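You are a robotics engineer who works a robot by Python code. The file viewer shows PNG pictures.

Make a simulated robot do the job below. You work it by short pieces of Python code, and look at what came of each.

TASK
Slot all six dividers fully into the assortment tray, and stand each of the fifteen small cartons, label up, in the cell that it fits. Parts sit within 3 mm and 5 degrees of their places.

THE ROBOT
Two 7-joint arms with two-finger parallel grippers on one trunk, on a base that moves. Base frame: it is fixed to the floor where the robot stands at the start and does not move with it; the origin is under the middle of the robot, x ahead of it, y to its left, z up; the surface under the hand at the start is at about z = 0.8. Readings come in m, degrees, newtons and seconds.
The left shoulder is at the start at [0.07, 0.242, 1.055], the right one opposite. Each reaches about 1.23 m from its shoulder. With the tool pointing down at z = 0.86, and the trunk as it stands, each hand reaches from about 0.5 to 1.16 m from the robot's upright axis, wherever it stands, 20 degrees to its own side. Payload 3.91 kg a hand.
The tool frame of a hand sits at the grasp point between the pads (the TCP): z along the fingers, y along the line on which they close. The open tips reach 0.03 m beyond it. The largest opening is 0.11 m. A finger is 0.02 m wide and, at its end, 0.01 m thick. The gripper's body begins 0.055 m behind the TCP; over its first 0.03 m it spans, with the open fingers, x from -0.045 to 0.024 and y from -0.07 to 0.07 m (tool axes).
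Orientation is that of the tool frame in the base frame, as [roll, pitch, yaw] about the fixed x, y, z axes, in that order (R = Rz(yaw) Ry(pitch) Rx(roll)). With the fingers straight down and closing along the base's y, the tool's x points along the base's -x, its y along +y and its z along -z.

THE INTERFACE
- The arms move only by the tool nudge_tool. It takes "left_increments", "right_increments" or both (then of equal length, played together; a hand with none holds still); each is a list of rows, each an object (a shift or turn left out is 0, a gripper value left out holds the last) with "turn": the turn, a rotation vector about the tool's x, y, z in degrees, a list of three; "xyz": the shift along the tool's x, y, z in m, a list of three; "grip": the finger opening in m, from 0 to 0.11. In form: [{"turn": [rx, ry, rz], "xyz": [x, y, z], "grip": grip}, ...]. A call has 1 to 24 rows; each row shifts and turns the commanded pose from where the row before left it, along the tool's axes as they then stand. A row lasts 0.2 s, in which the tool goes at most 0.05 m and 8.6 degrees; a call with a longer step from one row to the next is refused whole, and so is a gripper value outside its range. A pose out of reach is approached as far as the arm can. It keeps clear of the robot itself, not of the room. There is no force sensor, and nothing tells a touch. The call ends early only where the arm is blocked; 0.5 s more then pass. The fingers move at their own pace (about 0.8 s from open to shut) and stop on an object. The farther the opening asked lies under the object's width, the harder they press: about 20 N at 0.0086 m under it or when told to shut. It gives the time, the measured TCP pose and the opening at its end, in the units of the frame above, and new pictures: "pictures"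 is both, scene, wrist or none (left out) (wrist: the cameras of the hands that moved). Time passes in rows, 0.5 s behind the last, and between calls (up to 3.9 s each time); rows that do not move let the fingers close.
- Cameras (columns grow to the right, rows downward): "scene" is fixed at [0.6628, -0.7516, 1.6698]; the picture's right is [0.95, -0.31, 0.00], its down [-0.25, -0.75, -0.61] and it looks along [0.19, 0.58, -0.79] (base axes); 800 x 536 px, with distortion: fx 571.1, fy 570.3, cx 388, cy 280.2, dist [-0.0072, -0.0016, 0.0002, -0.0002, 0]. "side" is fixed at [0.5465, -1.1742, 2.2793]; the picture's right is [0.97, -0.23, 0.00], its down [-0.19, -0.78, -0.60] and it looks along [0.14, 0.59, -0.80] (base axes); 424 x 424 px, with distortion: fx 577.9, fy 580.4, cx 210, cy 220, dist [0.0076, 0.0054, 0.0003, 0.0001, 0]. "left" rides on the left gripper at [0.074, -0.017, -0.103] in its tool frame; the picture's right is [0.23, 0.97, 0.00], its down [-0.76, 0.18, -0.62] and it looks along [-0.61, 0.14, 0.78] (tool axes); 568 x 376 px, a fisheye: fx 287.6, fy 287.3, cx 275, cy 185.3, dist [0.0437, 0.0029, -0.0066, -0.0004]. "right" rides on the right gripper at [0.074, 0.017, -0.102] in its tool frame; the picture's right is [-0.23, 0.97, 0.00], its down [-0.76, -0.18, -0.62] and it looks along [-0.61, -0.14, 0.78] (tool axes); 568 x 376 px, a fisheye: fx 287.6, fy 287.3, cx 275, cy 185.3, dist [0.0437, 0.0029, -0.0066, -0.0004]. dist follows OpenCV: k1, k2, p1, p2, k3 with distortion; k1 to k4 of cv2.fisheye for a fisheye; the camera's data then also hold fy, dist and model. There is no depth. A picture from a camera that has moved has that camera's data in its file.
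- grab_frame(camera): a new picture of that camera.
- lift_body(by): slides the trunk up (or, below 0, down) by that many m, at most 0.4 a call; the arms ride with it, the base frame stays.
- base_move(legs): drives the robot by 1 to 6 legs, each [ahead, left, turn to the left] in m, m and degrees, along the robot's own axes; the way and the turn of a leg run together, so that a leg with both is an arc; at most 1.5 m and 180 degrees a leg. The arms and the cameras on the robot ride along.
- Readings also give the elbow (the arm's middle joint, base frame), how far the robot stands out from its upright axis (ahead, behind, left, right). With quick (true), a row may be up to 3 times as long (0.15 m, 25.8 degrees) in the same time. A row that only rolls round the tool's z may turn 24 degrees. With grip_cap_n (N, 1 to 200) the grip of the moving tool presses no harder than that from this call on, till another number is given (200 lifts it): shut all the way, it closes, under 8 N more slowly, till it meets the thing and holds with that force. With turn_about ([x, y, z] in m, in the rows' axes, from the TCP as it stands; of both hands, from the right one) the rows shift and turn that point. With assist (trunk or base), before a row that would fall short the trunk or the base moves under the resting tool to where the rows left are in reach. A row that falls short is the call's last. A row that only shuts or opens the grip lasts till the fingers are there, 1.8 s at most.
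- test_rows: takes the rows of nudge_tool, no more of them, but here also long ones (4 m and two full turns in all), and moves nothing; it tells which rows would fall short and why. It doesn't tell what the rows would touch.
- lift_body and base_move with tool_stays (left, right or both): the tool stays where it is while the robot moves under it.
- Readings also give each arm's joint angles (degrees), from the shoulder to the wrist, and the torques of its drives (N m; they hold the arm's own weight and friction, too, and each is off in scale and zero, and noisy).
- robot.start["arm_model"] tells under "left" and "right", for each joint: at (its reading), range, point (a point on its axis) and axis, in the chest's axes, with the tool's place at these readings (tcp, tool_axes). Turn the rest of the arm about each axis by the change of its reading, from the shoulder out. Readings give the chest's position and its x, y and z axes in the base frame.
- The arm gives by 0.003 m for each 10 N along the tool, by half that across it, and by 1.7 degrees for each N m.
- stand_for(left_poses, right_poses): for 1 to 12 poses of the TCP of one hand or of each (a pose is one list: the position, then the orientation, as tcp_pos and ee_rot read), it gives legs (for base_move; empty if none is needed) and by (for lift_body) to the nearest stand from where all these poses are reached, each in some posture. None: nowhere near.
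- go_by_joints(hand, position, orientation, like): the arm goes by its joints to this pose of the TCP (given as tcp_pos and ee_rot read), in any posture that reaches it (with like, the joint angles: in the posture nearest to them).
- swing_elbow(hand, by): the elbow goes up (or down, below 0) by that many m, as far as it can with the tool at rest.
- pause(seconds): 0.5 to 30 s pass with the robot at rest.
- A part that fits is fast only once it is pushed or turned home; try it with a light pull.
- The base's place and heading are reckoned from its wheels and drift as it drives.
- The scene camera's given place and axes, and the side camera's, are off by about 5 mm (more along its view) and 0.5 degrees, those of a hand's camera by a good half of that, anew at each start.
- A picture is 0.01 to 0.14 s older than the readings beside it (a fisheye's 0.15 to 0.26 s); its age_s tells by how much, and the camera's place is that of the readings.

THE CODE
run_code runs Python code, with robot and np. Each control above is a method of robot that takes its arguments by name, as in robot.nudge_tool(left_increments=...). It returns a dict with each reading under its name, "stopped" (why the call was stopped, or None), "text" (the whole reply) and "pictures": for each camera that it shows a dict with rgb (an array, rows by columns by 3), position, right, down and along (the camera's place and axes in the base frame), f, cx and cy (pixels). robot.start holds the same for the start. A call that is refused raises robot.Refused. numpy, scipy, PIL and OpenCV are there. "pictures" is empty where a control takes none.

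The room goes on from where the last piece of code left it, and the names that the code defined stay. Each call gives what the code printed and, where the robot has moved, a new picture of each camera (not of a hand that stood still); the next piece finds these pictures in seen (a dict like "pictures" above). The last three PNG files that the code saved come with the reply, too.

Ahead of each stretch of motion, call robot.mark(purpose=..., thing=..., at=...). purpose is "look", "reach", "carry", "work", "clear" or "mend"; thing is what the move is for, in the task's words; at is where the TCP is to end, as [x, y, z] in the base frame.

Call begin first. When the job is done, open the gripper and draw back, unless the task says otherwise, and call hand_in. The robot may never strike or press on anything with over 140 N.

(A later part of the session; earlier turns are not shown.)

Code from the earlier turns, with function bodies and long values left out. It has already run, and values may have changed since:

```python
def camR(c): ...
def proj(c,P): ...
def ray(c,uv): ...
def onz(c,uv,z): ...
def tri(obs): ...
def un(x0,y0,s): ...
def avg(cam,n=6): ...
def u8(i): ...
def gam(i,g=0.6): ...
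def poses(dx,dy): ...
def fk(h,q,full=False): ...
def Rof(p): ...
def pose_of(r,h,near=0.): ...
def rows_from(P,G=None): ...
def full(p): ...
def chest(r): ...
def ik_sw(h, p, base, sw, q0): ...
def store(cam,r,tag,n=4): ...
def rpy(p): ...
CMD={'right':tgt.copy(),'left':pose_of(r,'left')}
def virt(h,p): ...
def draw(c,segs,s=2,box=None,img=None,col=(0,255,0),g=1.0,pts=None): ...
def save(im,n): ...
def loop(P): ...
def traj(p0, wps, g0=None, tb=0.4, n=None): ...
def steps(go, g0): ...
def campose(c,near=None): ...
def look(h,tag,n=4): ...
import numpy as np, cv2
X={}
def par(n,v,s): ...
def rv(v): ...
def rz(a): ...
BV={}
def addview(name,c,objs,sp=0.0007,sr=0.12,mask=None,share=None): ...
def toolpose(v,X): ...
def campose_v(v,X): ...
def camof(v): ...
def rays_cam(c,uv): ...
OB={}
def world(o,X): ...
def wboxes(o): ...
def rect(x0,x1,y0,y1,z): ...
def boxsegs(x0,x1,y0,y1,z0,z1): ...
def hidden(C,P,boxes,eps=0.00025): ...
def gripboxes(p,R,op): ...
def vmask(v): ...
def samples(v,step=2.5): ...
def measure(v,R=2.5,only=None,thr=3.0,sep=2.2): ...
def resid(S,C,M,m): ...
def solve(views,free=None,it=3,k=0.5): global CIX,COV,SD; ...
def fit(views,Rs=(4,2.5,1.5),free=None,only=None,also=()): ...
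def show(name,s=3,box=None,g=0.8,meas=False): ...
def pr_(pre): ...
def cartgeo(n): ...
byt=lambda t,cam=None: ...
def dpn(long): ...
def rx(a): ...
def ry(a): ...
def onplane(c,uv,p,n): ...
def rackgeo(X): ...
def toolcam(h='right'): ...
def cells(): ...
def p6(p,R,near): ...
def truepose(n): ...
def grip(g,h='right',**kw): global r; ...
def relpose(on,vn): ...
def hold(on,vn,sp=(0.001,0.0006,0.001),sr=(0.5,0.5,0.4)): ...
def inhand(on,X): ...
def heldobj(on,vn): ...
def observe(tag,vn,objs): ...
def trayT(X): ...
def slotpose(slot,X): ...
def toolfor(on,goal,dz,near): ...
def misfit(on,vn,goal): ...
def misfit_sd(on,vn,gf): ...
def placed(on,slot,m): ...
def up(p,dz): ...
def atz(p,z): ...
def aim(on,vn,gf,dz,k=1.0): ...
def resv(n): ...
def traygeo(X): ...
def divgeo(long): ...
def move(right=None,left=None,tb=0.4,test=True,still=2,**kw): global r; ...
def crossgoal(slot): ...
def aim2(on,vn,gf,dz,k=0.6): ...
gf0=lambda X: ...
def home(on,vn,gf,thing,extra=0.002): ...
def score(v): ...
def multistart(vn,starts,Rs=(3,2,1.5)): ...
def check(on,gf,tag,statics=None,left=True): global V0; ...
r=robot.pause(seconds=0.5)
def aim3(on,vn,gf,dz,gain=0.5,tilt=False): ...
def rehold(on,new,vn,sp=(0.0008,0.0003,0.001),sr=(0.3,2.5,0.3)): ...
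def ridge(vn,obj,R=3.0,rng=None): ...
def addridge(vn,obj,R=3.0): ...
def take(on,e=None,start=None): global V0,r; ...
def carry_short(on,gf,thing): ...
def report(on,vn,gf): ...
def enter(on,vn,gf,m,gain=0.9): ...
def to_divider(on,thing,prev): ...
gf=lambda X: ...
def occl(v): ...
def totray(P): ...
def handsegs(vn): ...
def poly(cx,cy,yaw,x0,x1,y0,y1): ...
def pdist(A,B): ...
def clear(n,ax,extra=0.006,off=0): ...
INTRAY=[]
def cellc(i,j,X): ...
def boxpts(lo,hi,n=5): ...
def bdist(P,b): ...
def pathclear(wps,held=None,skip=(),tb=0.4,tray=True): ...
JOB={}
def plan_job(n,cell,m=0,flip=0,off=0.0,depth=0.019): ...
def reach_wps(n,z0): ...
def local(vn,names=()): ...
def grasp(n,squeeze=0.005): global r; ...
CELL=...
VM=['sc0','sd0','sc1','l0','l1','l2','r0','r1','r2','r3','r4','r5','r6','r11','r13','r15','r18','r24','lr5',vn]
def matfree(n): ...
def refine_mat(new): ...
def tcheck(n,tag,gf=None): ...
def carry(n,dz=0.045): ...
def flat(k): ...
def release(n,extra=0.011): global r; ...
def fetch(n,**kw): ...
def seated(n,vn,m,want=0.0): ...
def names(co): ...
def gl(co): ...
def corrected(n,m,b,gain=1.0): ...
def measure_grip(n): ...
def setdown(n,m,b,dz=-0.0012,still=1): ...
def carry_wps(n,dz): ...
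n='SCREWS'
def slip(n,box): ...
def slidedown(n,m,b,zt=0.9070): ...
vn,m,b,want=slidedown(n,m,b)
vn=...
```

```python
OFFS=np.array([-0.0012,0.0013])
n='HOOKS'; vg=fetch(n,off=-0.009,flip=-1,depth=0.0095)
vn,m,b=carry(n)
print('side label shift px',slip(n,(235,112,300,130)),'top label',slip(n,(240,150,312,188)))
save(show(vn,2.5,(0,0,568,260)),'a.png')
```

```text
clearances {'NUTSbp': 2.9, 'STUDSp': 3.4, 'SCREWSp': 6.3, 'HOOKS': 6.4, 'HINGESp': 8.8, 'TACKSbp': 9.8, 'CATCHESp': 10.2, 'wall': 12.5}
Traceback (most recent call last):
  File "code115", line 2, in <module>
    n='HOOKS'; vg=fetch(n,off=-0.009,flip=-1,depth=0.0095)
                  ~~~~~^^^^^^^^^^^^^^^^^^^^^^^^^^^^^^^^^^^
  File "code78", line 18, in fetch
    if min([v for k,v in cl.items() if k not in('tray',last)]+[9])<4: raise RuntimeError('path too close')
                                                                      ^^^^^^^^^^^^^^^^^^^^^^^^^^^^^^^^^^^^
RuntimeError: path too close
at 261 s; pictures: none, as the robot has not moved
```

```python
def fetch(n,**kw):
    J=plan_job(n,CELL[n],**kw); wp=reach_wps(n,max(0.921,CMD['right'][2]+0.012)); cl=pathclear(wp); print('clearances',{k:float(v) for k,v in cl.items()})
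    c0=pathclear([dict(p=up(CMD['right'],0.004),v=0.05)])
    if any(v<min(4,c0.get(k,9)-0.3) for k,v in cl.items() if k not in('tray',INTRAY[-1])): raise RuntimeError('path too close')
    robot.mark(purpose='reach',thing=J['name'],at=[float(v) for v in J['pick'][:3]])
    move(right=wp,still=0)
    vg=grasp(n); VM.append(vg); refine_mat([vg]); print('in hand',inhand(n,X)[0]*1e3)
    save(show(vg,2,(0,0,568,260)),'g.png')
    if abs(r['right_opening']-J['w'])>0.002: raise RuntimeError('unexpected opening')
    return vg
n='HOOKS'; vg=fetch(n,off=-0.009,flip=-1,depth=0.0095)
vn,m,b=carry(n)
save(show(vn,2.5,(0,0,568,260)),'a.png')
print('side label shift px',slip(n,(235,112,300,130)),'top label',slip(n,(240,150,312,188)))
```

```text
clearances {'NUTSbp': 2.9, 'STUDSp': 3.4, 'SCREWSp': 6.3, 'HOOKS': 6.4, 'HINGESp': 8.8, 'TACKSbp': 9.8, 'CATCHESp': 10.2, 'wall': 12.5}
right 15 rows; cmd [  0.8896  -0.1457   0.8962 -71.2524   0.       0.    ] err [-2.   2.   1.2  0.4 -0.4  0. ] open 0.0679 q [79.1, 36.7, -85.8, 109.2, 80.7, -90.8, 125.5] tq [45.09, 1.23, 20.11, 1.57]
HOOKS width 0.0532 opening 0.0534 None
gripHOOKS cam-implied minus cmd [-3.18  0.6   1.38  0.31 -0.24  0.28] reading minus cmd [-2.4  1.6  0.9  0.5 -0.1  0.2]
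in hand [-10.0709   1.3343  21.1442] [179.779   -0.0257  90.4211]
(696, 0.223) {'tray': (241, 0.21), 'L2p': (50, 0.28), 'S4p': (27, 0.15), 'TACKSbp': (43, 0.25), 'PINSbp': (75, 0.73), 'EYESp': (44, 0.16), 'CATCHESp': (40, 0.59), 'HOOKS@r102': (143, 0.14)}
HHOOKS.0=-0.1(0.2) HHOOKS.3=-0.39d HHOOKS.1=-0.2(0.1) HHOOKS.4=-0.61d HHOOKS.2=-0.6(0.2) HHOOKS.5=0.43d
true-cmd [-1.63  0.54  0.67  0.4   0.02  0.2 ]
in hand [-10.1677  -0.1875  20.5414]
clearances {'STUDSp': 4.5, 'tray': 5.1, 'KNOBSp': 6.4, 'HINGESp': 7.4, 'NUTSap': 7.8, 'TACKSap': 11.1, 'wall': 12.4}
right 18 rows; cmd [ 1.142   0.0001  0.9388  3.9469 -0.3655  0.614 ] err [-2.7  2.2 -1.   0.3  0.2 -0.1] open 0.0534 q [85.4, 6.5, -86.1, 65.5, 84.2, -91.3, 37.0] tq [58.2, -1.88, 18.71, 0.5]
HOOKShover cam-implied minus cmd [-2.25  1.75 -0.89  0.25  0.13 -0.11] reading minus cmd [-2.7  2.2 -1.   0.3  0.2 -0.1]
starts [2006, 1994, 1991, 1988, 1054]
r103 (6751, 0.266) {'tray': (78, 0.22), 'S4p': (56, 0.23), 'NUTSbp': (65, 0.36), 'STUDSp': (44, 0.25), 'NUTSap': (43, 0.16), 'TACKSbp': (71, 0.2), 'HINGESp': (85, 0.42), 'TACKSap': (69, 0.18), 'PINSbp': (53, 0.27), 'KNOBSp': (71, 0.22), 'CATCHESp': (85, 0.23), 'SCREWSp': (49, 0.16), 'HOOKS@r103': (93, 0.17)}
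true-cmd [-2.1   1.9  -0.28  0.34  0.23 -0.15]
misfit [ 0.78  0.84 44.73 -0.17 -0.26  0.32] sd [0.12 0.15 0.21 0.13 0.19 0.19] bottom u,v [-0.65  1.07]
HHOOKS.0=-0.1(0.1) HHOOKS.3=-0.42d HHOOKS.1=-0.2(0.1) HHOOKS.4=-0.63d HHOOKS.2=-0.6(0.2) HHOOKS.5=0.44d
side label shift px (0.96, array([0.01, 0.03], dtype=float32)) top label (0.971, array([-0.05, -0.11], dtype=float32))
at 270 s; pictures: scene, right, side, g.png, a.png
```

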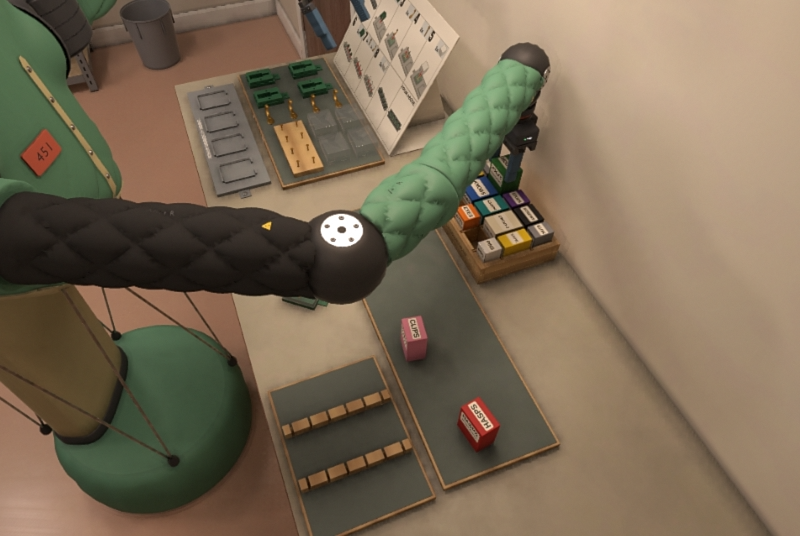

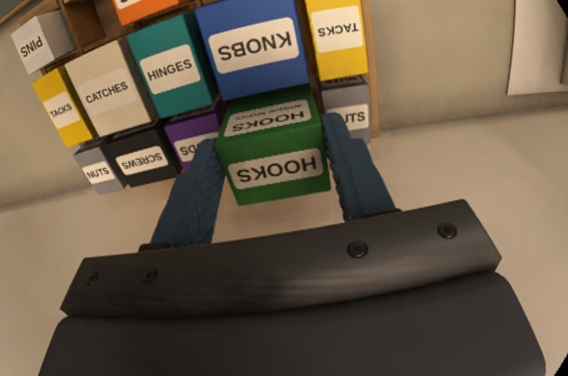

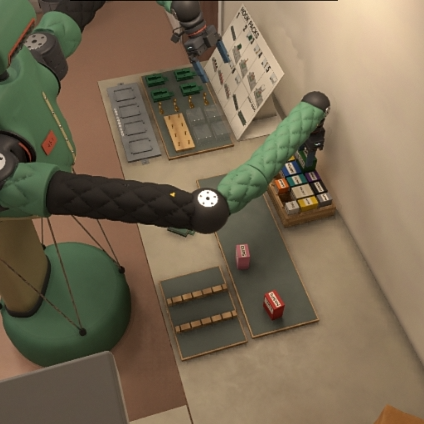

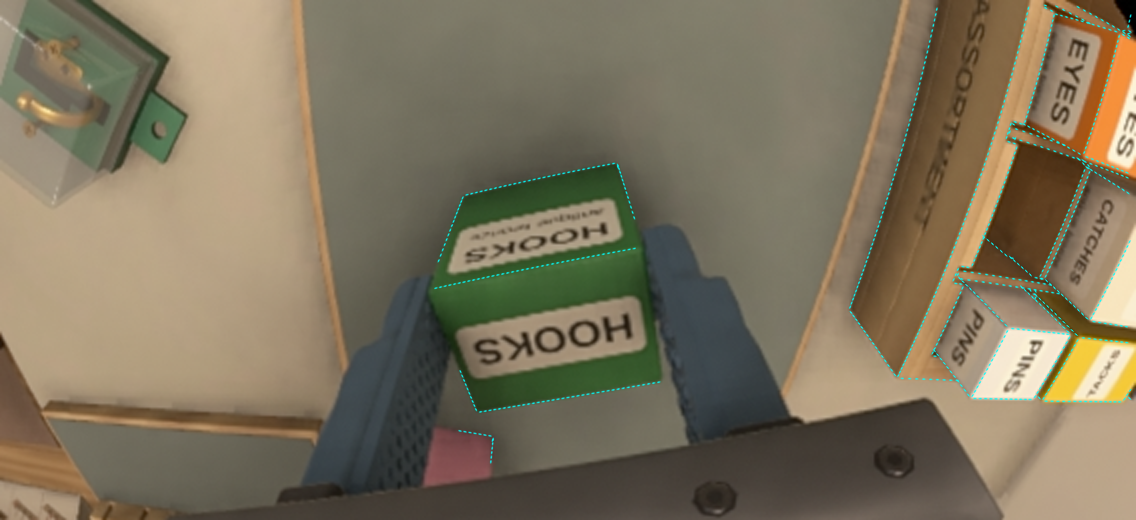

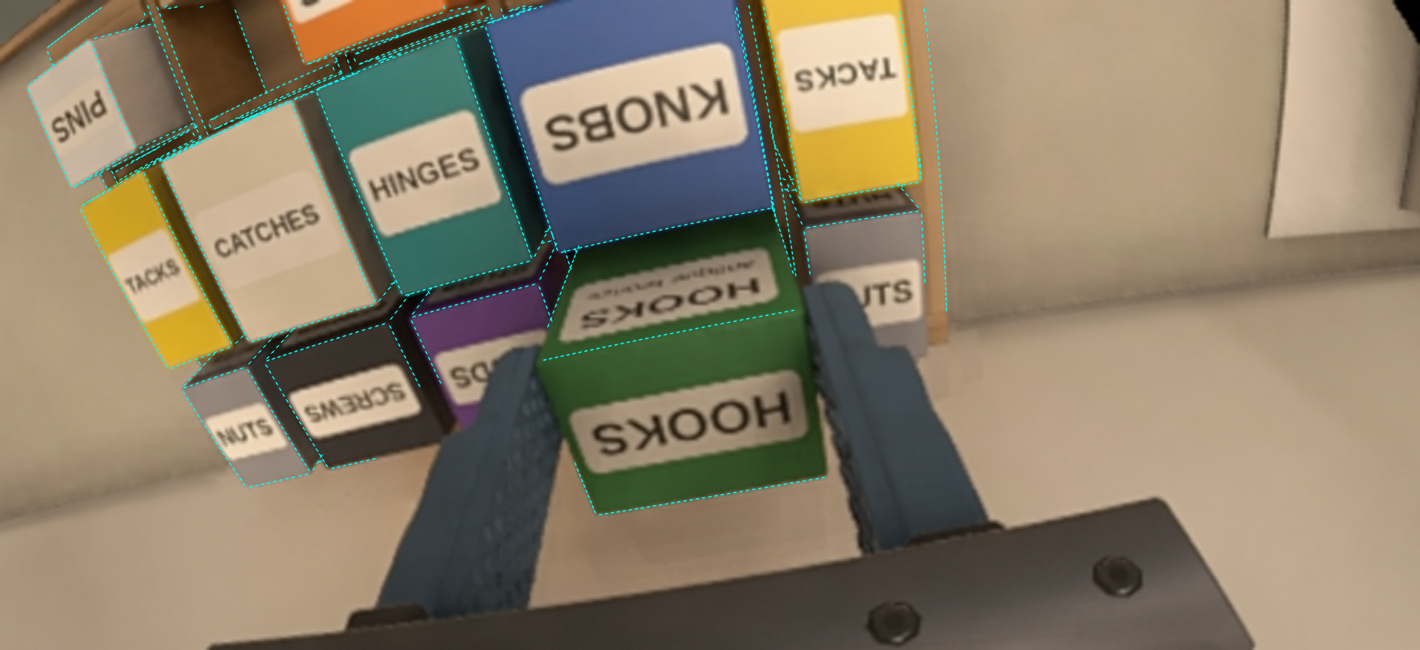

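```python
vn,m,b,want=slidedown(n,m,b,zt=0.9064)
print('top label',slip(n,(240,150,312,188)))
if seated(n,vn,m,want=want): vn=release(n)
save(show(vn,2.5,(0,0,568,260)),'a.png')
```

```text
dz 0.01230193922052969
right 6 rows; cmd [ 1.1423 -0.0007  0.9064  3.9469 -0.3655  0.614 ] err [-2.4  1.9  0.3  0.2  0.1  0.1] open 0.0534 q [84.0, 6.4, -87.6, 65.1, 83.7, -89.3, 36.8] tq [57.38, -1.96, 18.42, 1.27]
HOOKSdown cam-implied minus cmd [-3.79  1.42 -0.82  0.13  0.07  0.18] reading minus cmd [-2.4  1.9  0.3  0.2  0.1  0.1]
starts [2122, 882, 742, 568, 558]
r104 (6995, 0.267) {'tray': (97, 0.26), 'L2p': (35, 0.3), 'S4p': (63, 0.29), 'NUTSbp': (69, 0.39), 'STUDSp': (37, 0.21), 'NUTSap': (45, 0.45), 'TACKSbp': (81, 0.18), 'HINGESp': (101, 0.42), 'TACKSap': (92, 0.27), 'PINSbp': (39, 0.54), 'EYESp': (38, 0.28), 'KNOBSp': (85, 0.38), 'CATCHESp': (96, 0.21), 'SCREWSp': (54, 0.18), 'HOOKS@r104': (90, 0.18)}
true-cmd [-1.83  1.96  3.89  0.26  0.13  0.16]
misfit [-0.04  0.35 16.36  0.19 -0.18  0.27] sd [0.1  0.11 0.17 0.1  0.19 0.18] bottom u,v [-0.57  0.16]
HHOOKS.0=-0.1(0.1) HHOOKS.3=-0.45d HHOOKS.1=-0.2(0.1) HHOOKS.4=-0.59d HHOOKS.2=-0.5(0.1) HHOOKS.5=0.41d
top label (0.976, array([-0.03, -0.07], dtype=float32))
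seated False
at 271 s; pictures: scene, right, side, a.png
```

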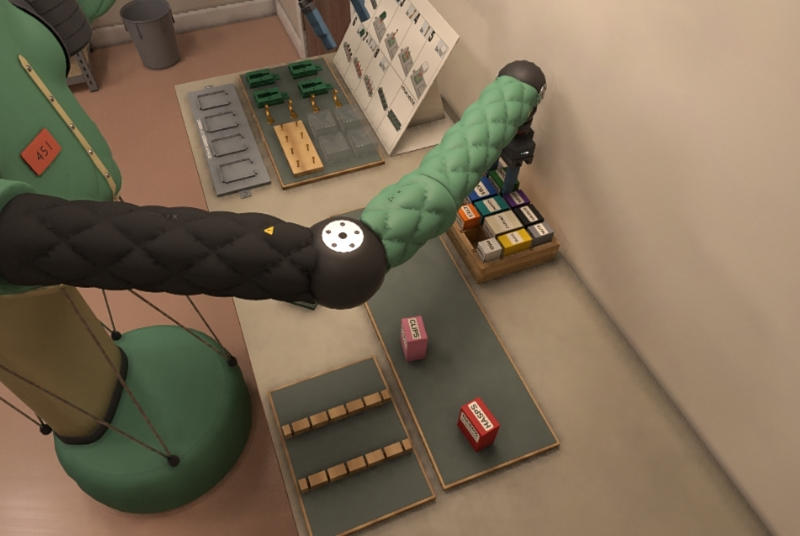

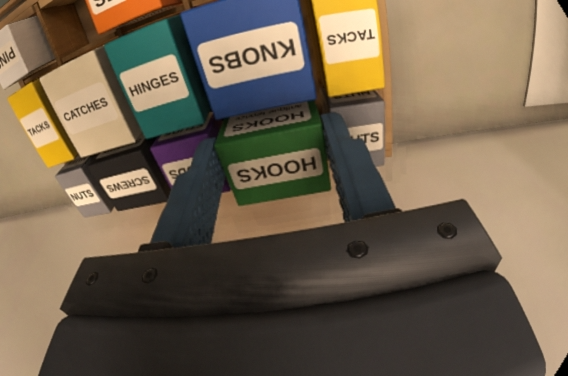

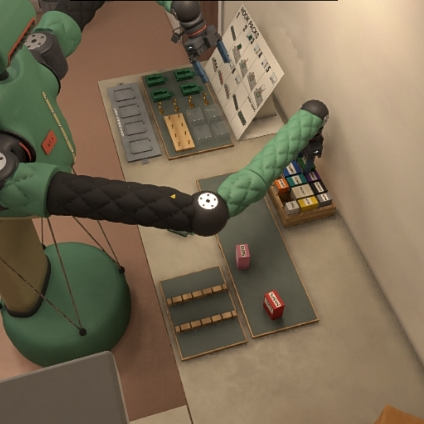

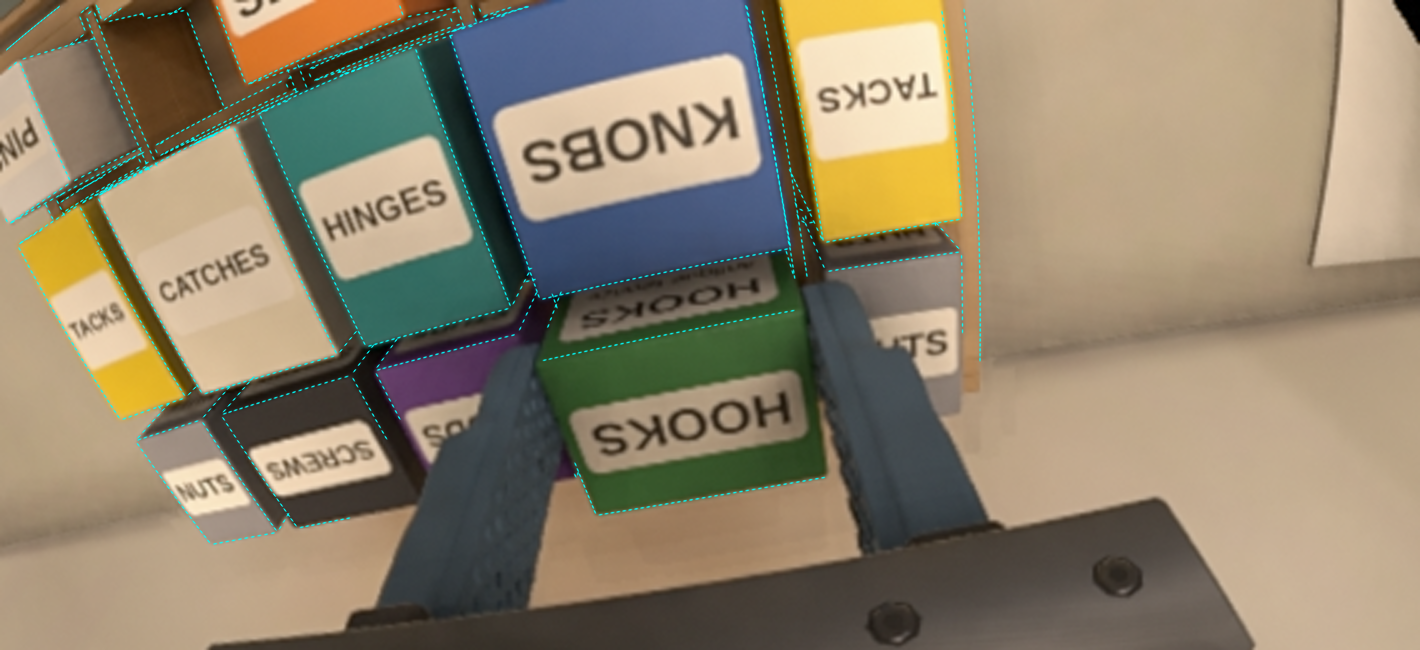

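```python
vn=release(n)
save(show(vn,2.5,(0,0,568,260)),'a.png')
```

```text
HOOKSreleased cam-implied minus cmd [-3.48  1.62 -0.74  0.14  0.01  0.29] reading minus cmd [-2.   2.1  0.4  0.3  0.1  0.2]
starts [2258, 2249, 2045, 1656, 1230]
r105 (6526, 0.263) {'tray': (98, 0.24), 'L2p': (42, 0.31), 'S4p': (68, 0.24), 'NUTSbp': (67, 0.37), 'STUDSp': (38, 0.31), 'TACKSbp': (78, 0.2), 'HINGESp': (108, 0.37), 'TACKSap': (94, 0.27), 'PINSbp': (30, 0.34), 'EYESp': (43, 0.2), 'KNOBSp': (87, 0.33), 'CATCHESp': (98, 0.18), 'SCREWSp': (46, 0.23), 'HOOKSp': (107, 0.15)}
true-cmd [-2.75  1.81  0.28  0.28  0.12  0.18]
HOOKSp.0=0.1(0.1) HOOKSp.1=1.4(0.2) HOOKSp.2=0.5(0.3) HOOKSp.3=0.02d HOOKSp.4=-0.00d HOOKSp.5=0.89d
at 272 s; pictures: scene, right, side, a.png
```

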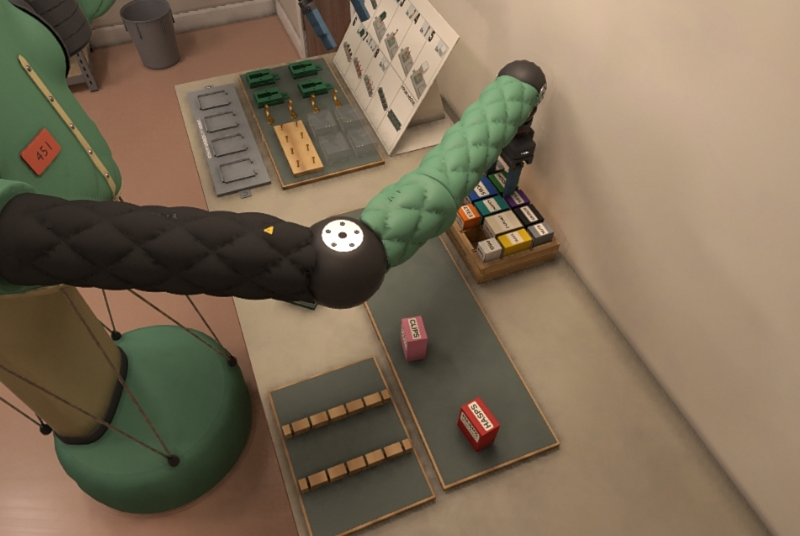

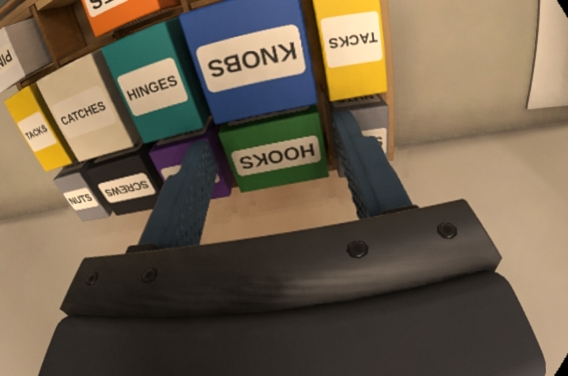

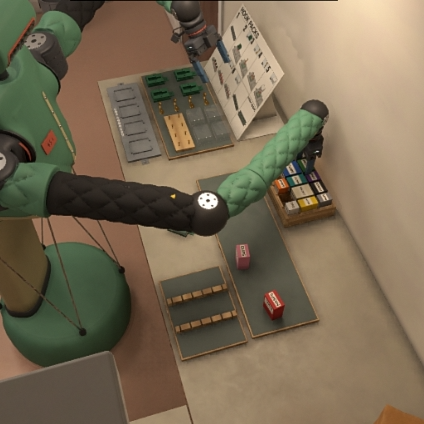

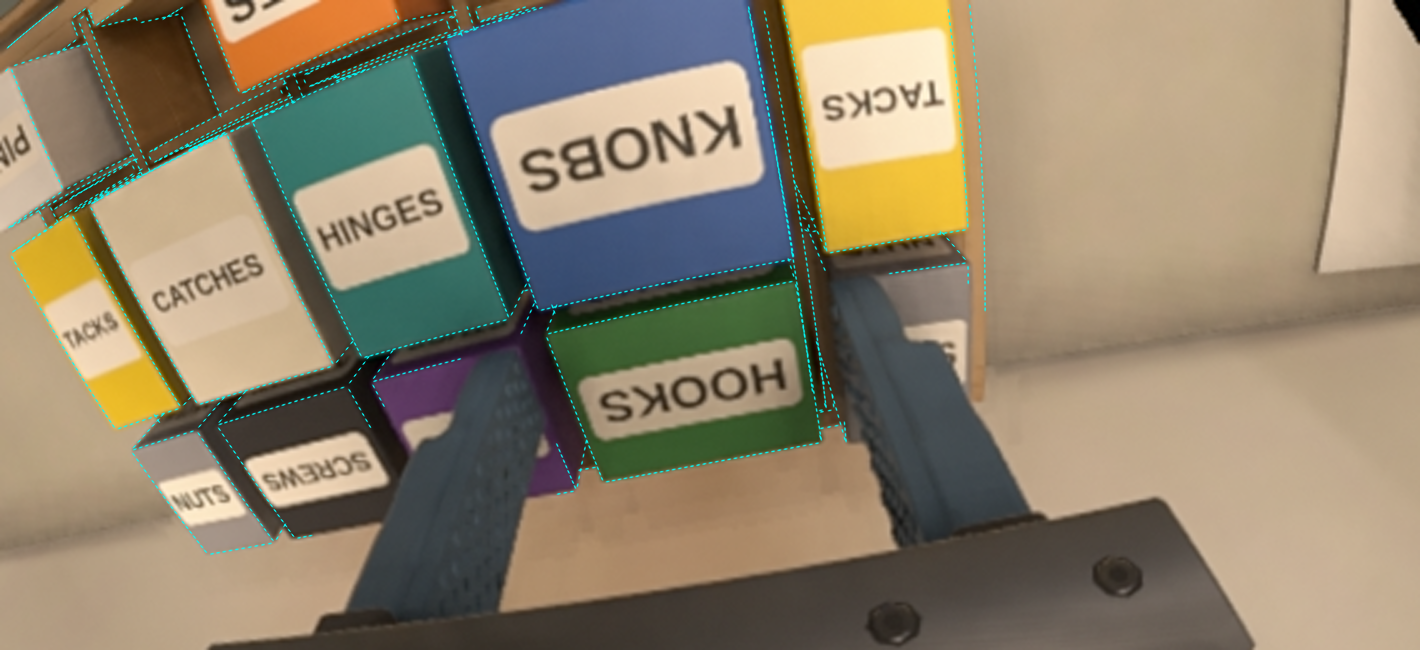

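```python
OFFS=np.array([-0.0010,0.0012])
n='HASPS'; vg=fetch(n,depth=0.0095)
vn,m,b=carry(n)
save(show(vn,2.5,(0,0,568,260)),'a.png')
print('side label shift px',slip(n,(235,105,300,125)),'top label',slip(n,(240,140,312,178)))
```

```text
clearances {'STUDSp': 2.4, 'NUTSap': 2.5, 'HOOKSp': 4.2, 'HASPS': 6.5, 'TACKSap': 8.6, 'HINGESp': 9.0, 'KNOBSp': 9.3, 'wall': 12.1}
right 16 rows; cmd [ 0.8978 -0.4544  0.8962 12.3827  0.      0.    ] err [ 1.3  1.9  0.3  0.2  0.2 -0.1] open 0.0673 q [81.1, 54.8, -86.6, 95.9, 84.4, -86.2, 10.8] tq [42.05, 3.82, 21.47, -0.1]
HASPS width 0.0532 opening 0.054 None
gripHASPS cam-implied minus cmd [-0.55  1.86  0.49  0.37  0.2   0.01] reading minus cmd [ 1.2  1.5 -0.1  0.2  0.1  0. ]
in hand [ 0.3656 -1.264  20.2814] [ 179.912    -0.0879 -179.7872]
(421, 0.208) {'CLIPS': (102, 0.18), 'tray': (74, 0.15), 'PINSbp': (42, 0.27), 'HASPS@r106': (147, 0.2)}
HHASPS.0=0.5(0.1) HHASPS.3=0.40d HHASPS.1=-0.0(0.1) HHASPS.4=-0.33d HHASPS.2=-0.4(0.2) HHASPS.5=0.17d
true-cmd [ 0.03  1.34 -0.37  0.2   0.11 -0.1 ]
in hand [ 0.8256 -0.007  19.8816]
clearances {'EYESp': 4.4, 'tray': 5.1, 'KNOBSp': 5.1, 'HINGESp': 7.6, 'PINSap': 7.8, 'TACKSap': 9.1}
right 20 rows; cmd [ 1.045  -0.0061  0.9381  3.6908  0.4021  0.2387] err [-2.8  2.1  0.6  0.4 -0.  -0. ] open 0.054 q [84.3, 15.4, -86.4, 85.1, 84.4, -91.0, 47.7] tq [53.49, -1.37, 20.92, 0.37]
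HASPShover cam-implied minus cmd [-4.51  1.99  0.45  0.41 -0.02  0.06] reading minus cmd [-2.8  2.1  0.6  0.4 -0.  -0. ]
starts [2349, 2348, 2345, 973, 895]
r107 (7105, 0.237) {'tray': (382, 0.21), 'L2p': (44, 0.26), 'S4p': (41, 0.17), 'TACKSbp': (58, 0.24), 'PINSbp': (72, 0.22), 'EYESp': (48, 0.74), 'PINSap': (52, 0.31), 'KNOBSp': (35, 0.16), 'CATCHESp': (34, 0.12), 'HOOKSp': (31, 0.12), 'HASPS@r107': (149, 0.21)}
true-cmd [-2.08  3.04 -0.73  0.44  0.17  0.15]
misfit [-1.04  1.92 44.2   0.26  0.1   0.52] sd [0.12 0.09 0.16 0.11 0.11 0.13] bottom u,v [-1.15  2.21]
HHASPS.0=0.5(0.1) HHASPS.3=0.32d HHASPS.1=-0.0(0.0) HHASPS.4=-0.38d HHASPS.2=-0.3(0.1) HHASPS.5=0.09d
side label shift px (0.99, array([ 0.02, -0.03], dtype=float32)) top label (0.937, array([-0.07, -0.1 ], dtype=float32))
at 283 s; pictures: scene, right, side, g.png, a.png
```

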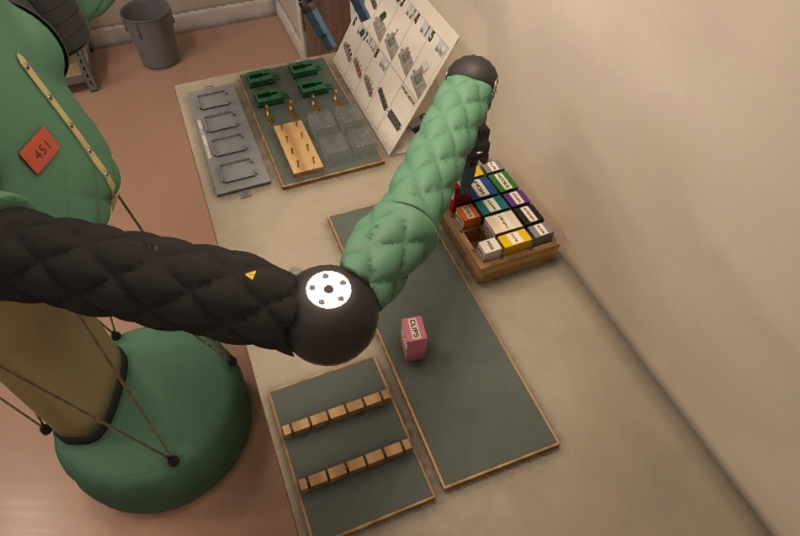

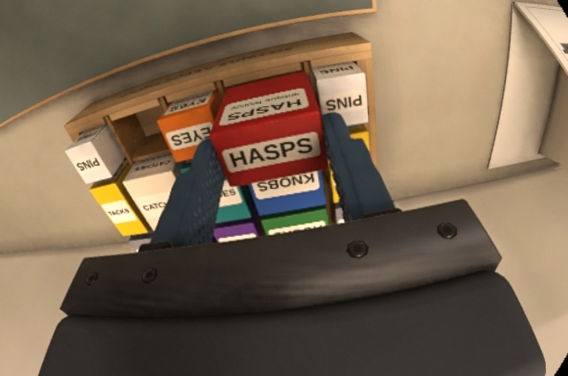

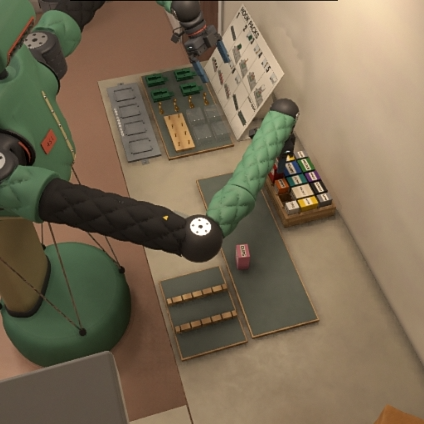

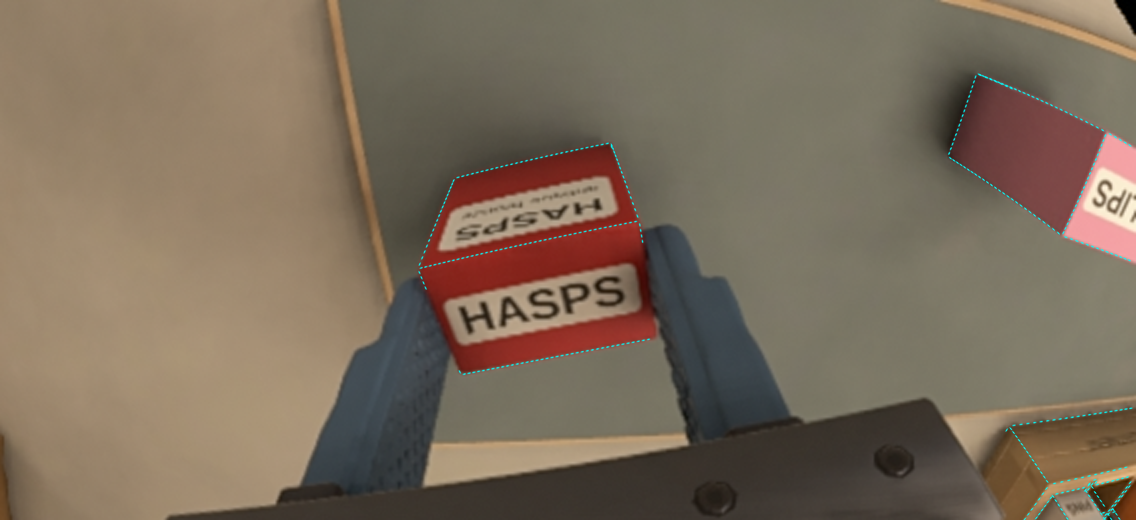

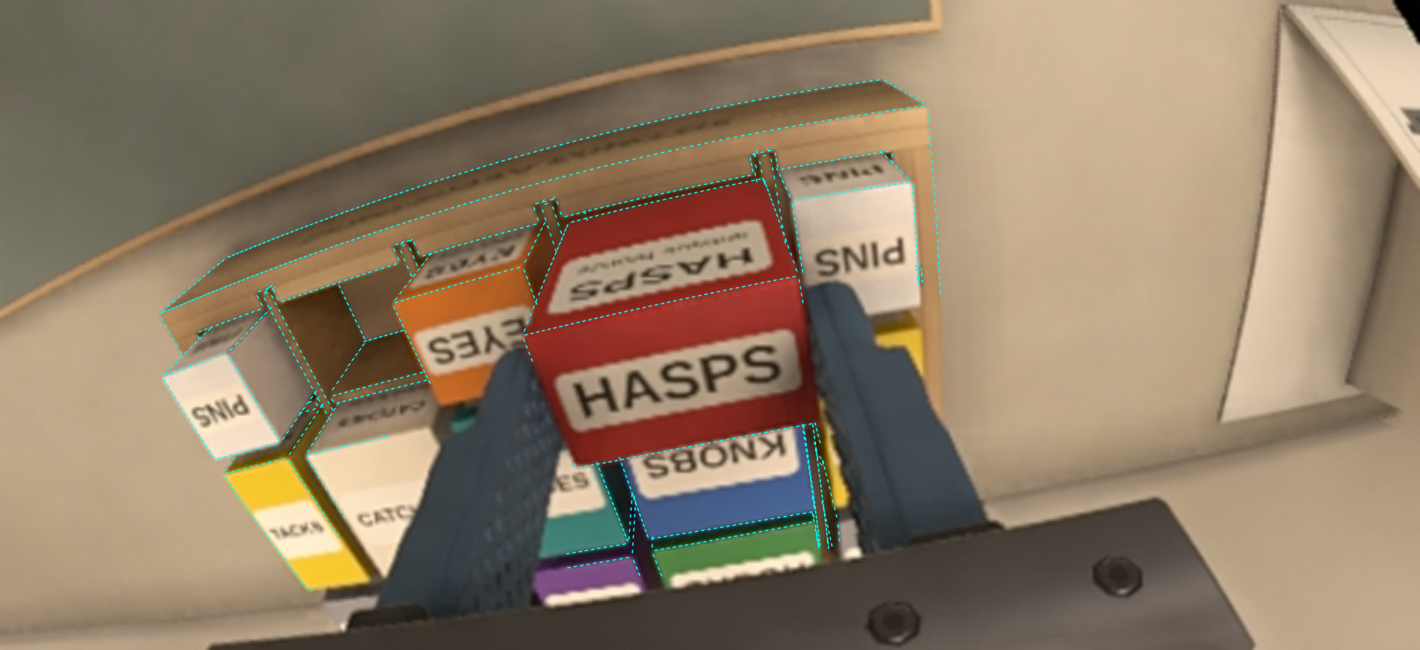

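```python
def seated(n,vn,m,want=0.0):
    res=resv(vn).get(n+'@'+vn,(0,9)); ez=(pose_of(r,'right',CMD['right'][3])-CMD['right'])[2]*1e3
    ok=abs(m[2]-want)<4.6 and np.abs(m[3:5]).max()<1.5 and res[0]>25 and res[1]<0.5 and not r['stopped'] and ez<3.5; print('seated',ok); return ok
OFFS=np.array([-0.00135,0.0005])
vn,m,b,want=slidedown(n,m,b,zt=0.9062)
if seated(n,vn,m,want=want): vn=release(n)
save(show(vn,2.5,(0,0,568,260)),'a.png')
```

```text
dz 0.012346843881800629
right 6 rows; cmd [ 1.046  -0.0071  0.9062  3.2775  0.4021  0.2387] err [-2.3  1.9  0.2  0.3 -0.1  0.2] open 0.054 q [83.0, 15.3, -87.8, 84.4, 83.3, -89.2, 47.8] tq [53.98, -1.76, 20.61, 0.85]
HASPSdown cam-implied minus cmd [-3.49  1.59  0.59  0.31  0.09  0.13] reading minus cmd [-2.3  1.9  0.2  0.3 -0.1  0.2]
starts [2302, 2229, 1070, 799, 753]
r108 (7313, 0.24) {'tray': (431, 0.18), 'L2p': (38, 0.21), 'S4p': (45, 0.17), 'TACKSbp': (57, 0.21), 'PINSbp': (81, 0.28), 'EYESp': (51, 1.26), 'PINSap': (59, 0.38), 'CATCHESp': (35, 0.16), 'HASPS@r108': (104, 0.4)}
true-cmd [-1.47  2.2   3.42  0.37  0.13  0.21]
misfit [ 0.39  0.03 16.59  0.17  0.16  0.06] sd [0.09 0.06 0.14 0.11 0.1  0.11] bottom u,v [0.21 0.22]
HHASPS.0=0.5(0.1) HHASPS.3=0.36d HHASPS.1=-0.0(0.0) HHASPS.4=-0.38d HHASPS.2=-0.4(0.1) HHASPS.5=0.06d
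seated True
HASPSreleased cam-implied minus cmd [-2.53  2.33  2.49  0.39  0.05  0.22] reading minus cmd [-2.3  1.8  0.7  0.3 -0.1  0.2]
starts [2486, 2484, 2479, 2471, 1703]
r109 (6959, 0.234) {'tray': (427, 0.2), 'L2p': (35, 0.29), 'S4p': (45, 0.2), 'S1p': (30, 0.67), 'TACKSbp': (51, 0.26), 'PINSbp': (84, 0.19), 'EYESp': (57, 1.03), 'PINSap': (52, 0.3), 'KNOBSp': (55, 0.14), 'CATCHESp': (27, 0.2), 'HASPSp': (100, 0.33)}
true-cmd [-2.32  2.04  1.48  0.37  0.11  0.28]
HASPSp.0=-0.5(0.2) HASPSp.1=-0.2(0.1) HASPSp.2=0.7(0.3) HASPSp.3=0.03d HASPSp.4=-0.18d HASPSp.5=0.28d
at 285 s; pictures: scene, right, side, a.png
```

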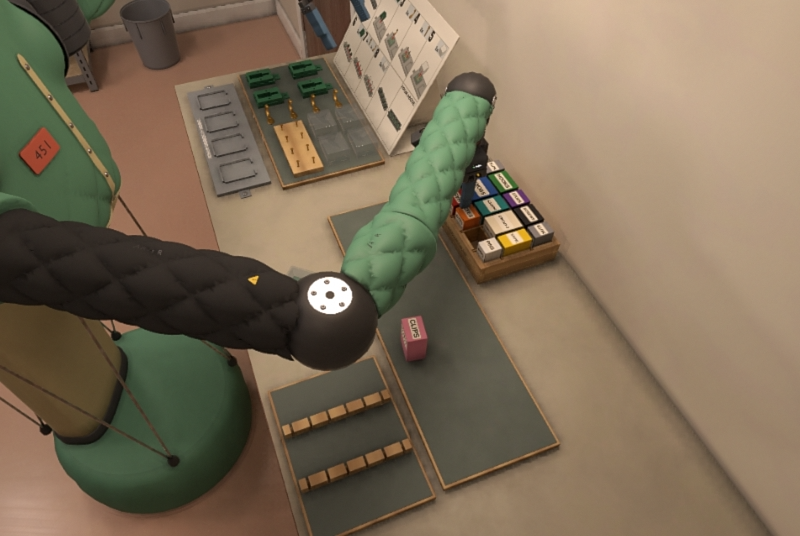

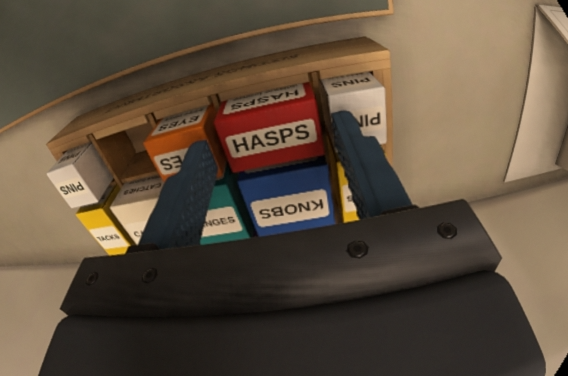

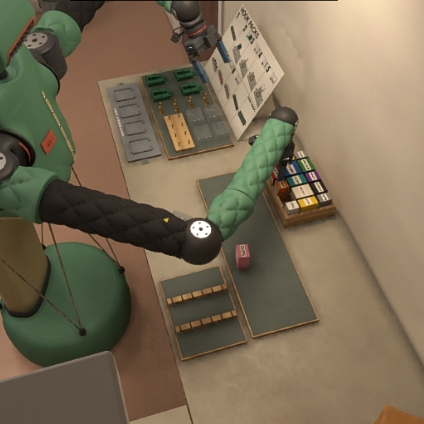

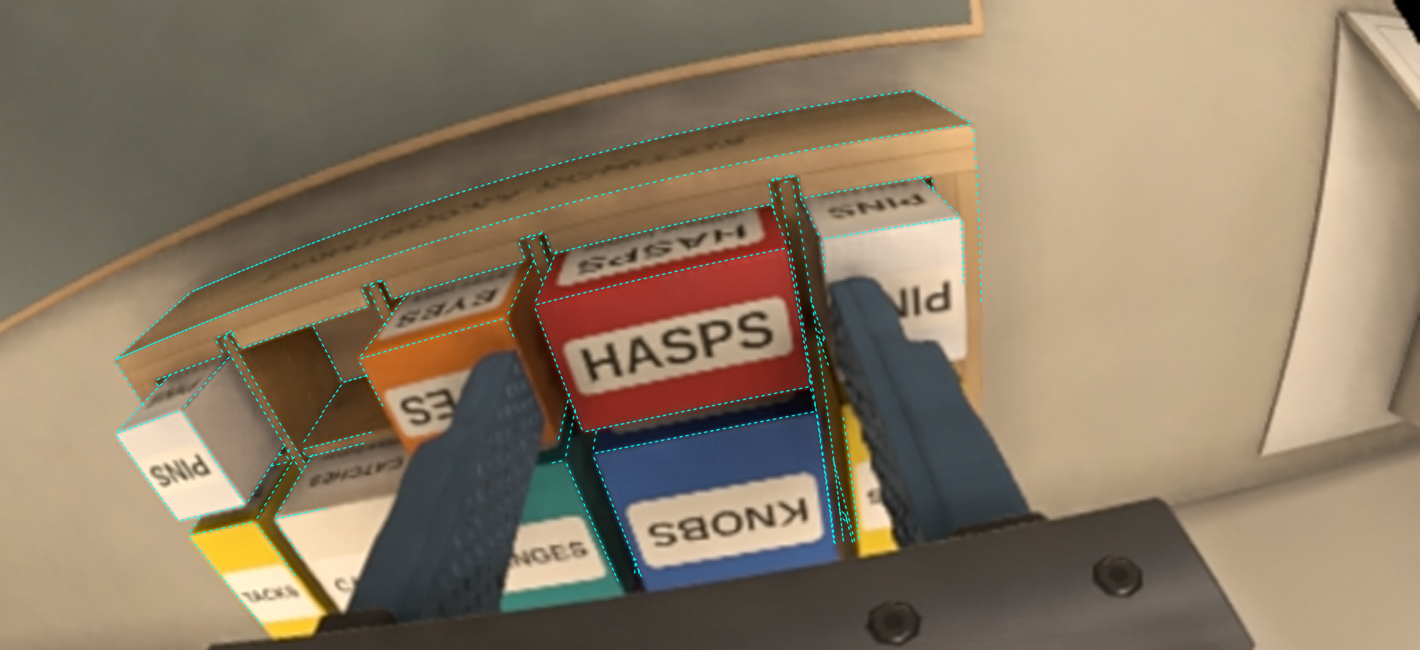

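```python
print(r['right_joint torques'][:4])
OFFS=np.array([-0.0011,0.0015])
n='CLIPS'; vg=fetch(n,depth=0.0095)
vn,m,b=carry(n)
save(show(vn,2.5,(0,0,568,260)),'a.png')
print('side label shift px',slip(n,(235,105,300,125)),'top label',slip(n,(240,140,312,178)))
```

```text
[53.23, -1.57, 19.8, 0.04]
clearances {'EYESp': 0.6, 'PINSap': 2.8, 'HASPSp': 4.2, 'CLIPS': 6.4, 'TACKSap': 10.4, 'KNOBSp': 10.7, 'HINGESp': 10.9}
right 12 rows; cmd [ 0.8563 -0.2788  0.8962 -6.4945  0.      0.    ] err [-0.7  1.2  0.5 -0.  -0.2  0.2] open 0.0588 q [81.2, 49.4, -88.2, 111.1, 82.7, -87.6, 50.5] tq [41.57, 1.58, 19.79, 0.9]
CLIPS width 0.0451 opening 0.0455 None
gripCLIPS cam-implied minus cmd [-1.59  1.45  0.97  0.18  0.21  0.02] reading minus cmd [-0.4  0.7  0.1  0.2  0.3  0. ]
in hand [-2.3359 -0.3831 21.7362] [ 179.6664   -0.0072 -179.8531]
(359, 0.377) {'tray': (91, 0.2), 'EYESp': (42, 1.48), 'CLIPS@r110': (132, 0.42)}
HCLIPS.0=0.4(0.2) HCLIPS.3=0.32d HCLIPS.1=-0.0(0.1) HCLIPS.4=-0.06d HCLIPS.2=-0.9(0.2) HCLIPS.5=-0.09d
true-cmd [-2.51  0.45  1.1   0.14  0.36 -0.06]
in hand [-1.9414 -0.0351 20.8561]
clearances {'PINSbp': 4.4, 'tray': 5.1, 'CATCHESp': 5.7, 'TACKSbp': 8.0, 'EYESp': 8.7, 'HINGESp': 10.1}
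right 14 rows; cmd [ 1.0485 -0.1065  0.939   3.4502  0.3159  0.0467] err [-1.5  3.1 -0.5  0.2 -0.   0.2] open 0.0455 q [84.9, 22.5, -86.9, 85.3, 85.2, -90.4, 41.3] tq [53.67, -0.32, 20.45, -0.41]
CLIPShover cam-implied minus cmd [-0.96  2.18 -0.48  0.29 -0.04  0.24] reading minus cmd [-1.5  3.1 -0.5  0.2 -0.   0.2]
starts [2845, 2835, 2835, 2830, 1238]
r111 (7514, 0.231) {'tray': (400, 0.21), 'TACKSap': (83, 0.23), 'PINSbp': (38, 0.48), 'EYESp': (61, 0.1), 'PINSap': (74, 0.19), 'KNOBSp': (84, 0.1), 'CATCHESp': (29, 0.14), 'HASPSp': (106, 0.14), 'CLIPS@r111': (126, 0.27)}
true-cmd [-0.27  2.69 -0.2   0.33 -0.08  0.37]
misfit [-0.05  1.26 45.4  -0.03 -0.27  0.61] sd [0.12 0.09 0.18 0.12 0.1  0.15] bottom u,v [0.25 1.23]
HCLIPS.0=1.2(0.1) HCLIPS.3=0.26d HCLIPS.1=0.1(0.1) HCLIPS.4=-0.69d HCLIPS.2=-1.5(0.2) HCLIPS.5=-0.35d
side label shift px (0.91, array([ 0.02, -0.07], dtype=float32)) top label (0.831, array([-0.09,  0.04], dtype=float32))
at 293 s; pictures: scene, right, side, g.png, a.png
```

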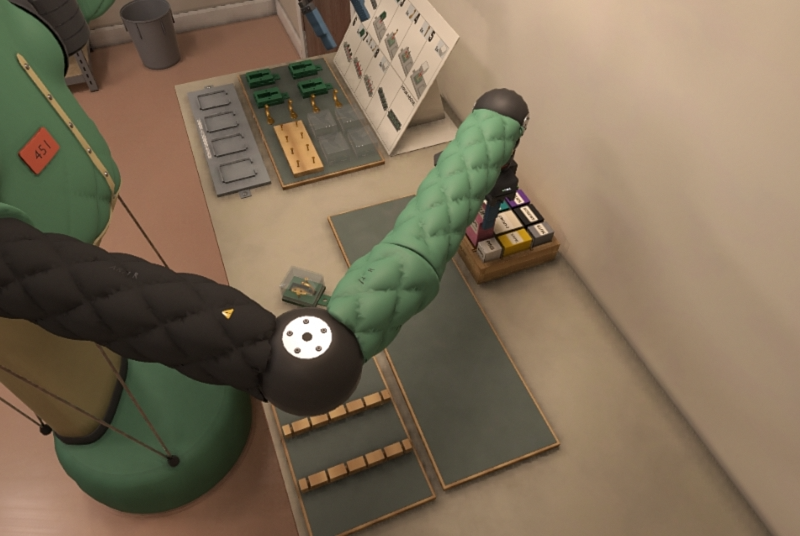

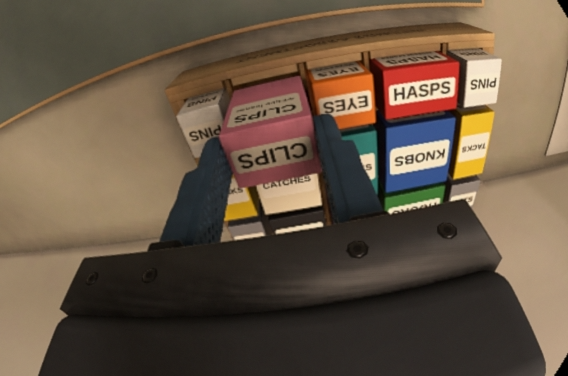

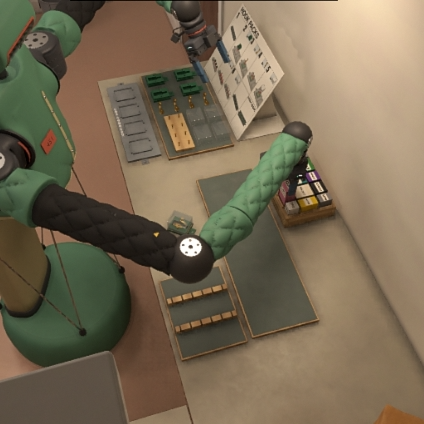

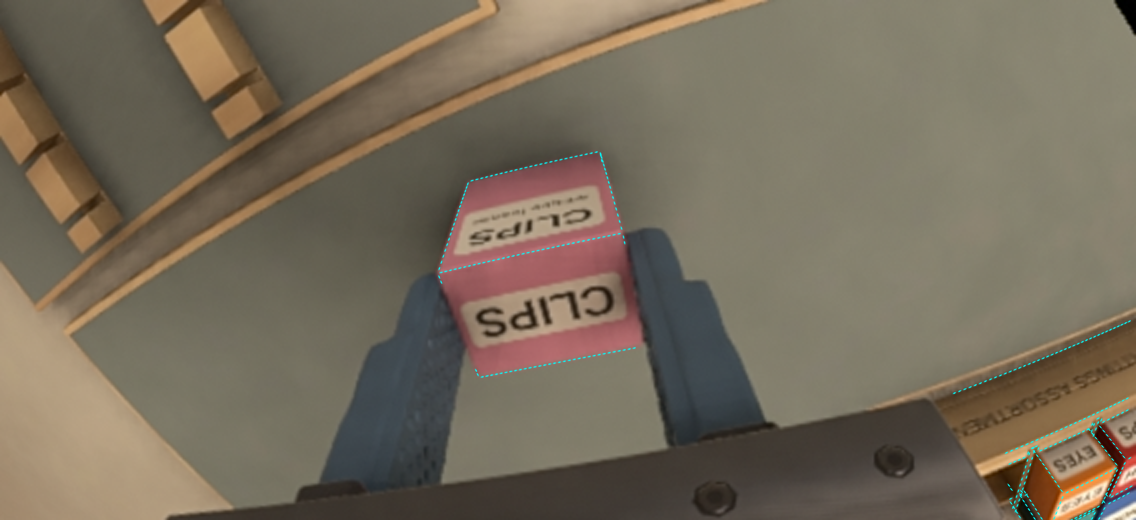

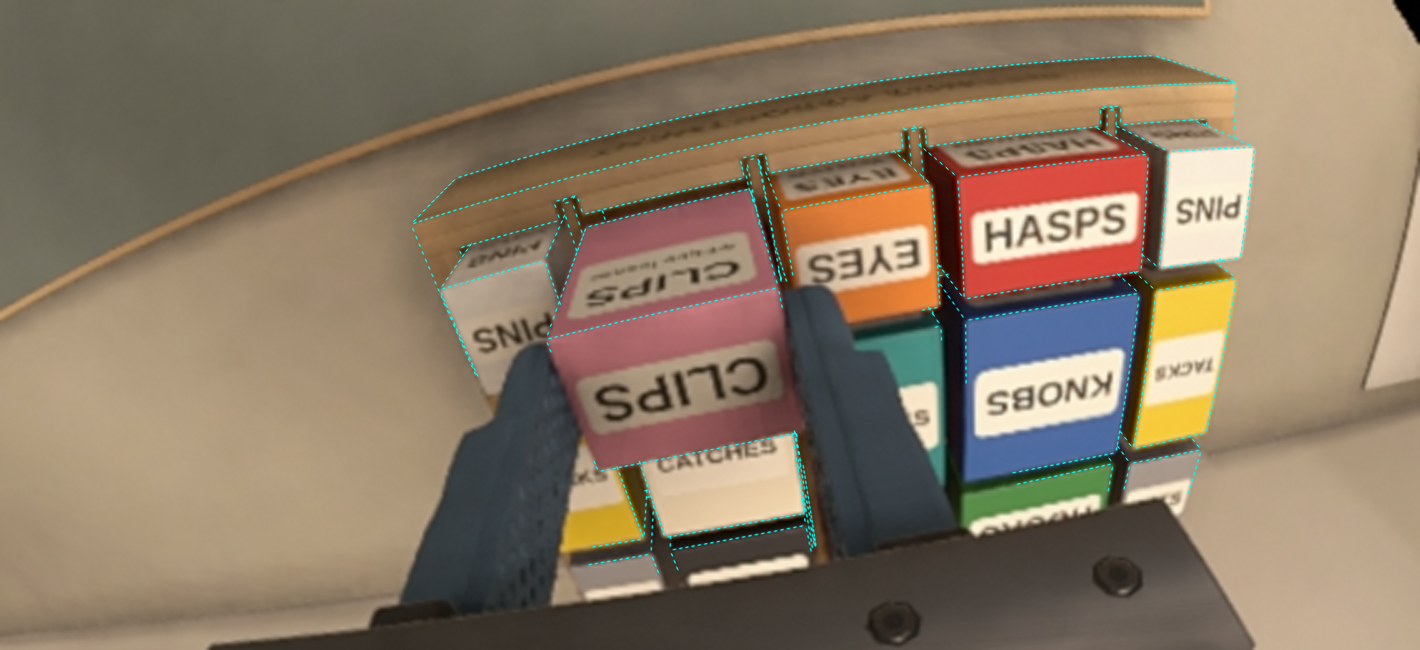

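```python
pr_('EYESp'); pr_('PINSbp')
keep={k:X[k] for k in OB['EYESp']['pn']}
for vv in (['r85','r86','r87','r88'],['r91','r92','r93'],['r102','r104','r105'],['r107','r108','r109'],['r111']):
    for k in keep: X[k]=0.
    X['EYESp.2']=0.0005
    print(vv,fit(vv,(2.5,1.5,1.5),free=lambda k:k.startswith('EYESp.'),only=['EYESp']),[resv(v).get('EYESp') for v in vv]); pr_('EYESp')
save(np.hstack([show('r109',5,(130,90,240,190)),show('r111',5,(290,50,400,150))]),'a.png')
```

```text
EYESp.0=0.5(0.0) EYESp.1=-0.2(0.0) EYESp.2=1.1(0.1) EYESp.3=-0.17d EYESp.4=-0.76d EYESp.5=0.06d
PINSbp.0=0.2(0.0) PINSbp.1=-0.4(0.1) PINSbp.2=0.3(0.1) PINSbp.3=-0.58d PINSbp.4=-0.27d PINSbp.5=0.26d
['r85', 'r86', 'r87', 'r88'] (3795, 0.22) [(84, 0.42), (90, 0.39), (105, 0.55), (107, 0.56)]
EYESp.0=0.3(0.1) EYESp.1=-0.0(0.1) EYESp.2=0.9(0.1) EYESp.3=-0.28d EYESp.4=-0.32d EYESp.5=1.53d
['r91', 'r92', 'r93'] (2230, 0.321) [(51, 0.31), (89, 0.21), (92, 0.26)]
EYESp.0=0.4(0.1) EYESp.1=-0.2(0.1) EYESp.2=0.2(0.2) EYESp.3=0.05d EYESp.4=-0.03d EYESp.5=-0.01d
['r102', 'r104', 'r105'] (2792, 0.243) [(35, 0.3), (40, 0.43), (43, 0.42)]
EYESp.0=0.4(0.1) EYESp.1=-0.4(0.1) EYESp.2=0.8(0.1) EYESp.3=-0.20d EYESp.4=-0.11d EYESp.5=0.41d
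['r107', 'r108', 'r109'] (2993, 0.236) [(50, 0.76), (52, 1.18), (57, 1.1)]
EYESp.0=0.7(0.1) EYESp.1=0.2(0.1) EYESp.2=0.9(0.3) EYESp.3=0.29d EYESp.4=-0.51d EYESp.5=0.72d
['r111'] (1138, 0.203) [(62, 0.18)]
EYESp.0=0.5(0.1) EYESp.1=-0.2(0.1) EYESp.2=0.9(0.3) EYESp.3=0.10d EYESp.4=-0.07d EYESp.5=0.05d
at 293 s; pictures: a.png
```

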